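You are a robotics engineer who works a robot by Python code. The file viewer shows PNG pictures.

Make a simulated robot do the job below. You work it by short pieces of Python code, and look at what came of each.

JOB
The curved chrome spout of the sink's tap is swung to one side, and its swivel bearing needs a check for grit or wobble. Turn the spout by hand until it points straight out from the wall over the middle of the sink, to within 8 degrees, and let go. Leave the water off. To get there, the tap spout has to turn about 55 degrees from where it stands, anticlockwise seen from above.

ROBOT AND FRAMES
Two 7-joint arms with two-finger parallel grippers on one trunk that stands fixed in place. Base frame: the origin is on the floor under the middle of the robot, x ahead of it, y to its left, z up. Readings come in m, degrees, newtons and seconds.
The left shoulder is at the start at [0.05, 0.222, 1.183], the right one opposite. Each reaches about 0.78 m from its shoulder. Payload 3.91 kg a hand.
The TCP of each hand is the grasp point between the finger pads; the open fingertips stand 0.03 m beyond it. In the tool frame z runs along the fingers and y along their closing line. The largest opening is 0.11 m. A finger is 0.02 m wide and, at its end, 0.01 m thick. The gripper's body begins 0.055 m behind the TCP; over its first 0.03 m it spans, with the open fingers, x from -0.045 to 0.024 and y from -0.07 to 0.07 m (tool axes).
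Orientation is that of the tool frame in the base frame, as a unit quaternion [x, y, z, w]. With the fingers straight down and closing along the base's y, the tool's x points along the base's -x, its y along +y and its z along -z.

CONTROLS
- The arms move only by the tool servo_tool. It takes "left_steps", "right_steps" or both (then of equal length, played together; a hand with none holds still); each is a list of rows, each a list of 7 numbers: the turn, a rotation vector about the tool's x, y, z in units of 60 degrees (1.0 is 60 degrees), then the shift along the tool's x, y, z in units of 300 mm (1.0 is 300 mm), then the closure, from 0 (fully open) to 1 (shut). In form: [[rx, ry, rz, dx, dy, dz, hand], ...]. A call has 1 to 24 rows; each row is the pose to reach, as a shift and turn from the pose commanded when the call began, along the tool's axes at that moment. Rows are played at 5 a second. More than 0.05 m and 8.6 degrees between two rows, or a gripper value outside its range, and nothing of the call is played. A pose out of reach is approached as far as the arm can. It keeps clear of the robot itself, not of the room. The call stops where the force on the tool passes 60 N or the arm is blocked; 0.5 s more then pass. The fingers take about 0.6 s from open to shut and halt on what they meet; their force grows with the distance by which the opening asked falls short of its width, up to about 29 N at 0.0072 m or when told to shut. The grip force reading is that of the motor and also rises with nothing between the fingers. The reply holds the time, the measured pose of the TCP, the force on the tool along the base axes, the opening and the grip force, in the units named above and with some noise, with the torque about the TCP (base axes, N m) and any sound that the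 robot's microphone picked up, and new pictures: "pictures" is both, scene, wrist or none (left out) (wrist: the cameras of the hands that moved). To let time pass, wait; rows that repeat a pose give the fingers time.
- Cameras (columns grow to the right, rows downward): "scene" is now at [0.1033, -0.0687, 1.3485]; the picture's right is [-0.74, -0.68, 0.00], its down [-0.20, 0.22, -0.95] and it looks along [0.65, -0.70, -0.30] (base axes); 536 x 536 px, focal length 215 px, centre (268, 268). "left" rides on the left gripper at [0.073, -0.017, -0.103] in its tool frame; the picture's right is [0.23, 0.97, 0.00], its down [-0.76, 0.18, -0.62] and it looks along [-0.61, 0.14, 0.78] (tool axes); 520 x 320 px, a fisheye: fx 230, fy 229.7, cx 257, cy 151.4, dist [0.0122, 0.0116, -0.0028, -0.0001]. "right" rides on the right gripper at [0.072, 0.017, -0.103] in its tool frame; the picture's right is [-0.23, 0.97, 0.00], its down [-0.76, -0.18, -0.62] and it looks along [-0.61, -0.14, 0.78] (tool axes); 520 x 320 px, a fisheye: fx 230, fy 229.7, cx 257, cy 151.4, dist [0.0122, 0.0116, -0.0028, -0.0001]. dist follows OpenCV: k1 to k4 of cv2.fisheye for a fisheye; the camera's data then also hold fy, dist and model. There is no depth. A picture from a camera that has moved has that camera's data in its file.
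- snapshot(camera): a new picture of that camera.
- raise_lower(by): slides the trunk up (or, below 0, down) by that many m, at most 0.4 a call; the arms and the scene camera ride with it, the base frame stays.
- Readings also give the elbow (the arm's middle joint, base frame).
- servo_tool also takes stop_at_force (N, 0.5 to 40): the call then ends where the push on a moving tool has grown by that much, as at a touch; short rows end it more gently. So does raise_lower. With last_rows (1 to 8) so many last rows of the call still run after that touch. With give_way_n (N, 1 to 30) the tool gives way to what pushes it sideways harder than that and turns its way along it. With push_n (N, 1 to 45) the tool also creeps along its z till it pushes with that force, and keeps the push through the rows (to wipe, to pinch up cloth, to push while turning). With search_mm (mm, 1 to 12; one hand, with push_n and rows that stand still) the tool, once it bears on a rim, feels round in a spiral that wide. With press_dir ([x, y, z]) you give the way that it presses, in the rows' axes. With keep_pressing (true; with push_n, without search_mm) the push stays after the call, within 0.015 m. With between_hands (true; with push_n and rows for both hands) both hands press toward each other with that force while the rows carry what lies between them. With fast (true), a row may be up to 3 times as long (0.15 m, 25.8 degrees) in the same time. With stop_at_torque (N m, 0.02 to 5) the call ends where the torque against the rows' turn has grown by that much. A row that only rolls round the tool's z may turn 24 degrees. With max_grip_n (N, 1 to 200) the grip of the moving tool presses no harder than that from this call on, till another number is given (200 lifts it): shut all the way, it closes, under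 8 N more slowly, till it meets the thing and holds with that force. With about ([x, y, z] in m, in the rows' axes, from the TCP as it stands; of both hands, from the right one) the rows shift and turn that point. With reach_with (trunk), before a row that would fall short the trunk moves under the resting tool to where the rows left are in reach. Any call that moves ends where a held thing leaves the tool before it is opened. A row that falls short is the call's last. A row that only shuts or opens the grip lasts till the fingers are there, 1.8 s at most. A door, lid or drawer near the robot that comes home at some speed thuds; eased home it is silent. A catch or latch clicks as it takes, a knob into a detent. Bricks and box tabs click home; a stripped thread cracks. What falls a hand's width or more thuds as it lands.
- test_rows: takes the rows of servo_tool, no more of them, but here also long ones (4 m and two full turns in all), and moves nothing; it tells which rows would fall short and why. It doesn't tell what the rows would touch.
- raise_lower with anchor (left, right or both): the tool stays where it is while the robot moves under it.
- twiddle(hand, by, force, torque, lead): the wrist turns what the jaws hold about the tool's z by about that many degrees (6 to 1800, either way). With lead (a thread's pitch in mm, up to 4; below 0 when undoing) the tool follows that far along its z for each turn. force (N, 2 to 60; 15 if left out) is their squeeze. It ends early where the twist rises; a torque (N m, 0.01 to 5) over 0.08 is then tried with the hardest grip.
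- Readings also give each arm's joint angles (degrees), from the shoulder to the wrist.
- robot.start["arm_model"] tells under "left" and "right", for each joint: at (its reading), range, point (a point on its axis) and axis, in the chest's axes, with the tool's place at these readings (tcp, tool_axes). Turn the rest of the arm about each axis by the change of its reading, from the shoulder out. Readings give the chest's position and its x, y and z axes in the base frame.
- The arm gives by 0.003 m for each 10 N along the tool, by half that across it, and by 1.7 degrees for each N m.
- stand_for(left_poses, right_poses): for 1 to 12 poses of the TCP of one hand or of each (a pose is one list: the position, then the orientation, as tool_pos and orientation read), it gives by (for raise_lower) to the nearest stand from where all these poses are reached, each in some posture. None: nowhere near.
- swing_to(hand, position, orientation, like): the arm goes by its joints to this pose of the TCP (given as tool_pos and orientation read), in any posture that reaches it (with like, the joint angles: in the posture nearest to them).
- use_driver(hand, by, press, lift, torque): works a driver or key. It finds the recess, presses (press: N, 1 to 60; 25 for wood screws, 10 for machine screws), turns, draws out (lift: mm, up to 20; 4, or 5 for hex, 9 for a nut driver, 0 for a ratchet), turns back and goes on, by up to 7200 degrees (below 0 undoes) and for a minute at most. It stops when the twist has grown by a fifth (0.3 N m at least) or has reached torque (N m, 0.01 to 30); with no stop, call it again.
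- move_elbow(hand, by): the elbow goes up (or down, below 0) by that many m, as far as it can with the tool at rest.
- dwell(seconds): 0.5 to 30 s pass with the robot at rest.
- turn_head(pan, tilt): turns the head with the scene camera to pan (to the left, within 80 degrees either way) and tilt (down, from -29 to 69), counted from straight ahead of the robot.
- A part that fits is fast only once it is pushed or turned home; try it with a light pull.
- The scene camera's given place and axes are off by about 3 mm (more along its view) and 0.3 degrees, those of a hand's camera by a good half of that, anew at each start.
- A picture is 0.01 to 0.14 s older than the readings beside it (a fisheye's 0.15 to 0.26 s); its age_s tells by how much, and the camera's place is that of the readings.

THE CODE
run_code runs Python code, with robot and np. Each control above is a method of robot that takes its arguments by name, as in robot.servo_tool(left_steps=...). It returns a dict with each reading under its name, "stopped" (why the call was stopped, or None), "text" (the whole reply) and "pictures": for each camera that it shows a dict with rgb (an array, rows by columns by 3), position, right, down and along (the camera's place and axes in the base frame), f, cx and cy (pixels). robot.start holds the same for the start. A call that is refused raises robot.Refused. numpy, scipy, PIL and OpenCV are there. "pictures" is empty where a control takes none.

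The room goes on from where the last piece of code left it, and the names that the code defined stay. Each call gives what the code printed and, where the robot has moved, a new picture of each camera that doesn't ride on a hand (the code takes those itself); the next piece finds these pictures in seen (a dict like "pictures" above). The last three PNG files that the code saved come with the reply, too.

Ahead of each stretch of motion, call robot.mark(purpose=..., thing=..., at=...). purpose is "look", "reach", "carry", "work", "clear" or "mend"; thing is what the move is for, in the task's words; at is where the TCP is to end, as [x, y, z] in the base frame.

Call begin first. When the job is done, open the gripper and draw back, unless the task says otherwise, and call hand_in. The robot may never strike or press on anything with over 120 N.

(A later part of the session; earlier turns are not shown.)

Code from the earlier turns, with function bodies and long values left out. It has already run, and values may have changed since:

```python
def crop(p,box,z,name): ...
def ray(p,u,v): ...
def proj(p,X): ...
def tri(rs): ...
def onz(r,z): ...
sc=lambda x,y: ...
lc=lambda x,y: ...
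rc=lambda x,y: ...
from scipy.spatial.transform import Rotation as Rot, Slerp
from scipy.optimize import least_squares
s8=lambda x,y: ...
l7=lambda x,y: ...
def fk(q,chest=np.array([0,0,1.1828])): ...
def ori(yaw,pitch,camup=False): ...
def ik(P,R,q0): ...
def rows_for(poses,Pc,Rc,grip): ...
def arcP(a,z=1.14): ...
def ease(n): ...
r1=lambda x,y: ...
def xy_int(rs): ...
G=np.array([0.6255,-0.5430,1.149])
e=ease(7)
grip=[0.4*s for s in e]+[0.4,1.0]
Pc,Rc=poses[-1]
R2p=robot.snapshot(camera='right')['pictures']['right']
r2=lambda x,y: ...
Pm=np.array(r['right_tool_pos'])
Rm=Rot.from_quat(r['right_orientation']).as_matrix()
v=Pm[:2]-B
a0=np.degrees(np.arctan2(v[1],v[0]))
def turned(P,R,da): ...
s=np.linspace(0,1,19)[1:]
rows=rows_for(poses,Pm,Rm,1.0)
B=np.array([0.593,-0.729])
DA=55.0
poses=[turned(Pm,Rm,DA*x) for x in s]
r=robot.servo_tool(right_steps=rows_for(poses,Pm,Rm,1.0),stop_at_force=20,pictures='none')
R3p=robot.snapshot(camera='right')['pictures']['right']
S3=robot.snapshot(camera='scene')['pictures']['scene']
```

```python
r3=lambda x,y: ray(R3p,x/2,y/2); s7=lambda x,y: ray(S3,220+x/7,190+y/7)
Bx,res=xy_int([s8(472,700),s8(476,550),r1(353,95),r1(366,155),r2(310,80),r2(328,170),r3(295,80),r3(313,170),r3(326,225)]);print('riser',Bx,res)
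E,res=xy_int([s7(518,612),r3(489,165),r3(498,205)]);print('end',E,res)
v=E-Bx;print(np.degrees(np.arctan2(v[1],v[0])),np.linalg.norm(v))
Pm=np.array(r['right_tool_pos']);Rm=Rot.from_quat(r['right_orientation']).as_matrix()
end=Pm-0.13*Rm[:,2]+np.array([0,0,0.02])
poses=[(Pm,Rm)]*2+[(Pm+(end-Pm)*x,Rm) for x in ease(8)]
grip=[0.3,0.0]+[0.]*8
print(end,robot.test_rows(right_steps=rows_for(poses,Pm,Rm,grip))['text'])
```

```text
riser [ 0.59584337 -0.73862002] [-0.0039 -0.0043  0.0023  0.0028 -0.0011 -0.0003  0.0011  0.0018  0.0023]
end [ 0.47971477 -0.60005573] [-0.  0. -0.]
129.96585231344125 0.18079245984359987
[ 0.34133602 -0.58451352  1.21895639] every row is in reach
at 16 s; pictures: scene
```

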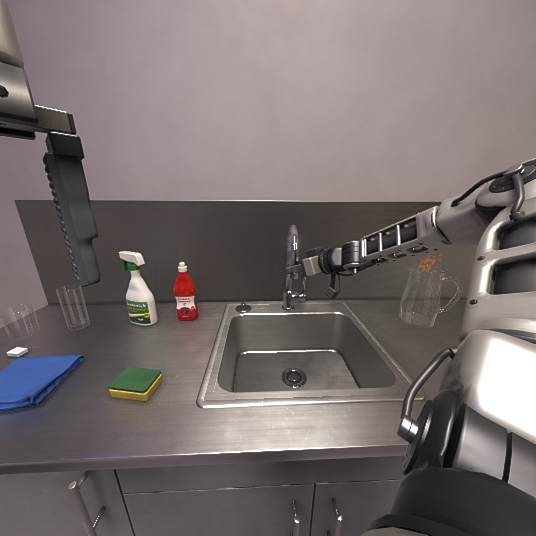

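```python
def az(r): return np.arctan2(r[1][1],r[1][0])
obs=[]  # (ray, cam, target)
for q in [(472,700),(476,550),(480,400)]: obs.append((s8(*q),0,'B'))
for q in [(157,565),(155,500)]: obs.append((s8(*q),0,'E0'))
for q in [(353,95),(366,155)]: obs.append((r1(*q),1,'B'))
for q in [(487,95),(494,130)]: obs.append((r1(*q),1,'E0'))
for q in [(310,80),(328,170)]: obs.append((r2(*q),1,'B'))
for q in [(481,162),(491,205)]: obs.append((r2(*q),1,'E0'))
for q in [(295,80),(313,170),(326,225)]: obs.append((r3(*q),1,'B'))
for q in [(489,165),(498,205)]: obs.append((r3(*q),1,'E1'))
obs.append((s7(518,612),0,'E1'));obs.append((s7(482,660),0,'B'))
for q in [(150,350),(70,425)]: obs.append((l7(*q),2,'B'))
obs.append((l7(255,665),2,'E0'))
def f(x):
    Bq=x[:2];T={'B':Bq,'E0':Bq+x[2]*np.array([np.cos(x[3]),np.sin(x[3])]),'E1':Bq+x[2]*np.array([np.cos(x[4]),np.sin(x[4])])}
    out=[]
    for ry,c,t in obs:
        v=T[t]-ry[0][:2];d=np.linalg.norm(v)
        out.append((np.arctan2(v[1],v[0])-az(ry)-x[5+c])/np.hypot(0.003,0.001/d))
    return np.r_[out,x[5:8]/np.radians([0.5,0.4,0.4])]
so=least_squares(f,[0.595,-0.735,0.19,1.39,2.3,0,0,0]);x=so.x
print(x[:3],np.degrees(x[3:]),so.fun.round(1))
print('sd',np.degrees(np.sqrt(np.diag(np.linalg.inv(so.jac.T@so.jac)))[3:5]))
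print('drain bearing',np.degrees(np.arctan2(-0.5987+0.738,0.456-0.596)))
```

```text
[ 0.59620018 -0.74022077  0.18914214] [ 7.97069916e+01  1.31115592e+02 -3.83363538e-01  1.42458054e-01
 -1.05114056e-01] [ 0.4  0.2  0.1 -0.2 -0.3  1.   1.3 -0.8 -0.4 -1.2 -0.6  0.6  0.5 -0.6
 -0.   0.3  0.1  0.1 -0.4 -0.1  0.2 -0.3  0.1 -0.8  0.4 -0.3]
sd [0.73457176 0.54321802]
drain bearing 135.1435981442312
at 16 s; pictures: none, as the robot has not moved
```

```python
B=x[:2].copy()
inw=np.r_[(B-Pm[:2])/np.linalg.norm(B-Pm[:2]),0]
poses=[turned(Pm+inw*0.0005*k,Rm,4.0*k) for k in ease(4)]
robot.mark(purpose='work',thing='tap spout',at=[float(v) for v in poses[-1][0]])
r=robot.servo_tool(right_steps=rows_for(poses,Pm,Rm,1.0),stop_at_force=20,pictures='none')
print(r['stopped'],r['right_tool_pos'],r['right_ft_force'],r['right_width'])
R4p=robot.snapshot(camera='right')['pictures']['right']
crop(R4p,(0,0,520,320),2,'a.png')
if r['stopped'] is None:
    Pm=np.array(r['right_tool_pos']);Rm=Rot.from_quat(r['right_orientation']).as_matrix()
    end=Pm-0.14*Rm[:,2]
    poses=[(Pm,Rm)]+[(Pm+(end-Pm)*k,Rm) for k in ease(8)]
    robot.mark(purpose='clear',thing='tap spout',at=[float(v) for v in end])
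    r=robot.servo_tool(right_steps=rows_for(poses,Pm,Rm,0.0),pictures='none')
    print(r['text'])
    R5p=robot.snapshot(camera='right')['pictures']['right'];S5=robot.snapshot(camera='scene')['pictures']['scene']
    crop(R5p,(0,0,520,320),2,'b.png');crop(S5,(220,190,350,320),7,'c.png')
```

```text
None [0.453, -0.6071, 1.1495] [5.2, -3.8, 3.0] 0.023
time: 21.3
left_tool_pos: [0.2783, -0.025, 1.3244]
left_orientation: [-0.001, 1.0, 0.0, -0.001]
left_ft_force: [0.5, -0.2, 0.6]
left_moment: [-0.02, -0.01, -0.03]
left_width: 0.1098
left_finger_force: 0.0
left_joint angles: [135.7, 6.8, -76.9, 80.5, -45.0, 110.7, -92.0]
left_elbow: [0.2572, 0.2407, 1.3994]
right_tool_pos: [0.3193, -0.6019, 1.2002]
right_orientation: [0.011, 0.828, -0.007, 0.56]
right_ft_force: [0.0, 0.3, -0.4]
right_moment: [0.03, 0.0, 0.02]
right_width: 0.1097
right_finger_force: 0.2
right_joint angles: [21.3, 145.3, -67.0, 102.6, -127.5, -40.1, -111.5]
right_elbow: [-0.0296, -0.4095, 1.4039]
right joints allow a turn about the tool's z of: [280.0, -80.0]
trunk travel left (down, up): [-0.425, 0.058]
chest position: [-0.0003, -0.0004, 1.182]
chest axes: [[1.0, 0.0, 0.0], [0.0, 1.0, -0.0001], [0.0, 0.0001, 1.0]]
head pan, tilt: [-47.4, 17.4]
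at 21 s; pictures: scene, a.png, b.png, c.png
```

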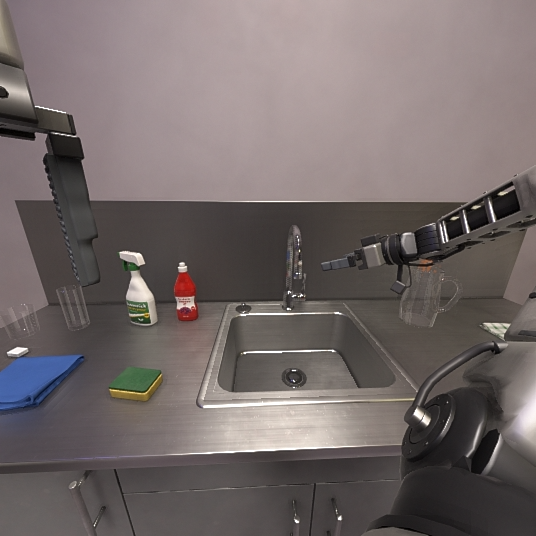

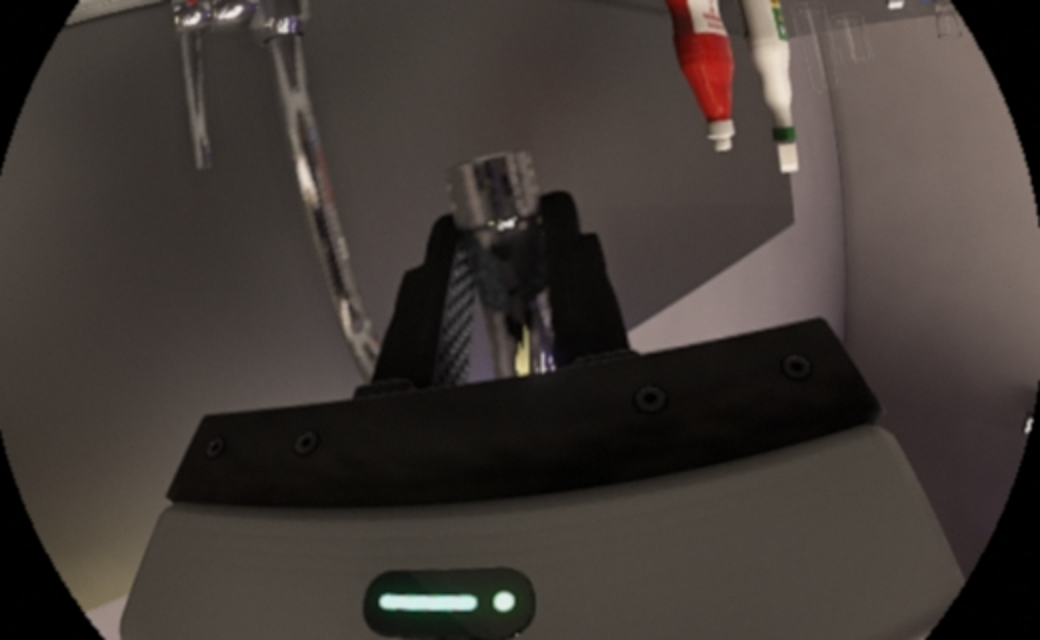

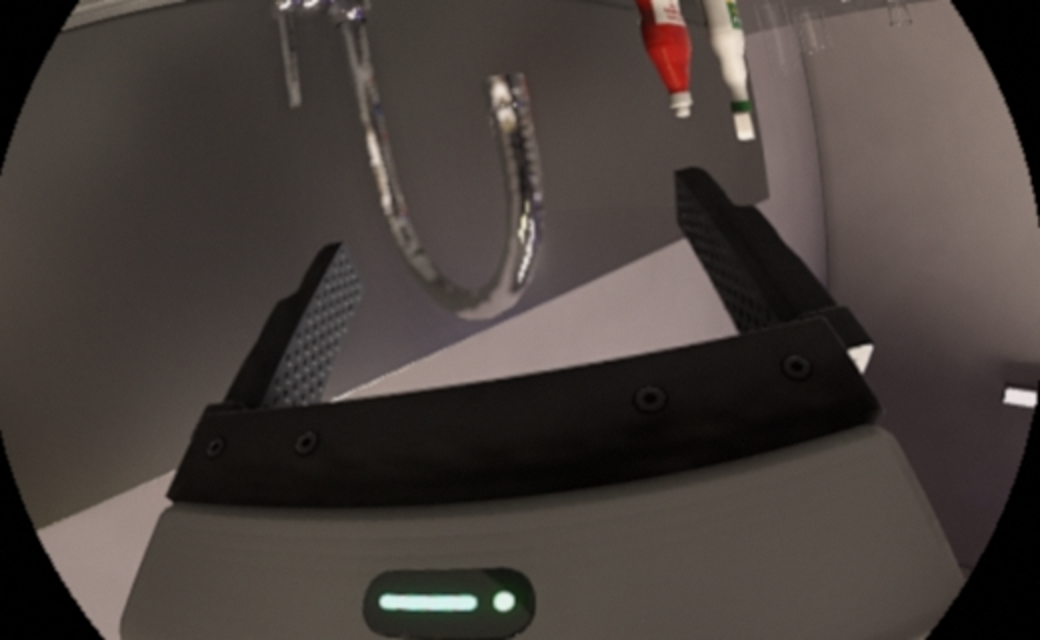

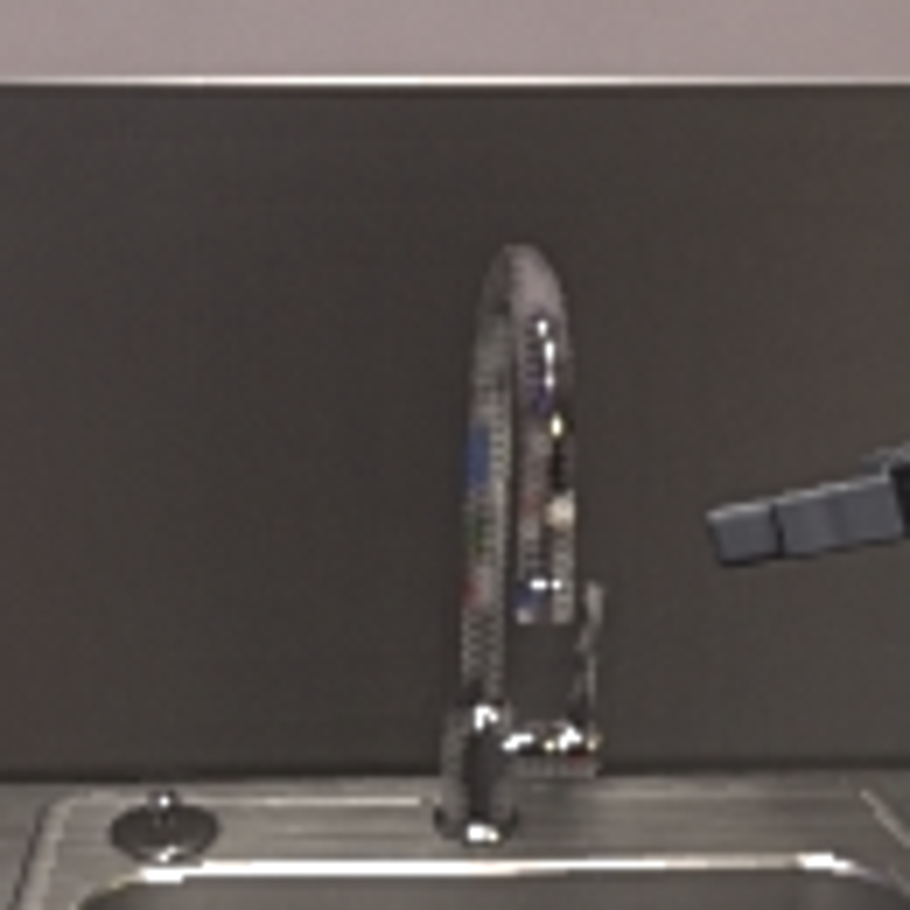

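```python
r5=lambda x,y: ray(R5p,x/2,y/2); s5=lambda x,y: ray(S5,220+x/7,190+y/7)
obs+= [(s5(544,605),0,'E2'),(s5(483,660),0,'B'),(r5(507,82),1,'E2'),(r5(513,115),1,'E2'),(r5(361,65),1,'B'),(r5(377,145),1,'B')]
def f2(x):
    Bq=x[:2];T={'B':Bq}
    for k,i in (('E0',3),('E1',4),('E2',8)): T[k]=Bq+x[2]*np.array([np.cos(x[i]),np.sin(x[i])])
    out=[]
    for ry,c,t in obs:
        v=T[t]-ry[0][:2];d=np.linalg.norm(v)
        out.append((np.arctan2(v[1],v[0])-az(ry)-x[5+c])/np.hypot(0.003,0.001/d))
    return np.r_[out,x[5:8]/np.radians([0.5,0.4,0.4])]
so=least_squares(f2,np.r_[x,2.35]);print(so.x[:3],'start/mid/final',np.degrees(so.x[[3,4,8]]),abs(so.fun).max())
```

```text
[ 0.59598732 -0.74031365  0.18996085] start/mid/final [ 79.83386467 131.23384349 134.13255465] 1.2902051163593495
at 21 s; pictures: none, as the robot has not moved
```

Request:
hand_in()

```text
Handed in.
```

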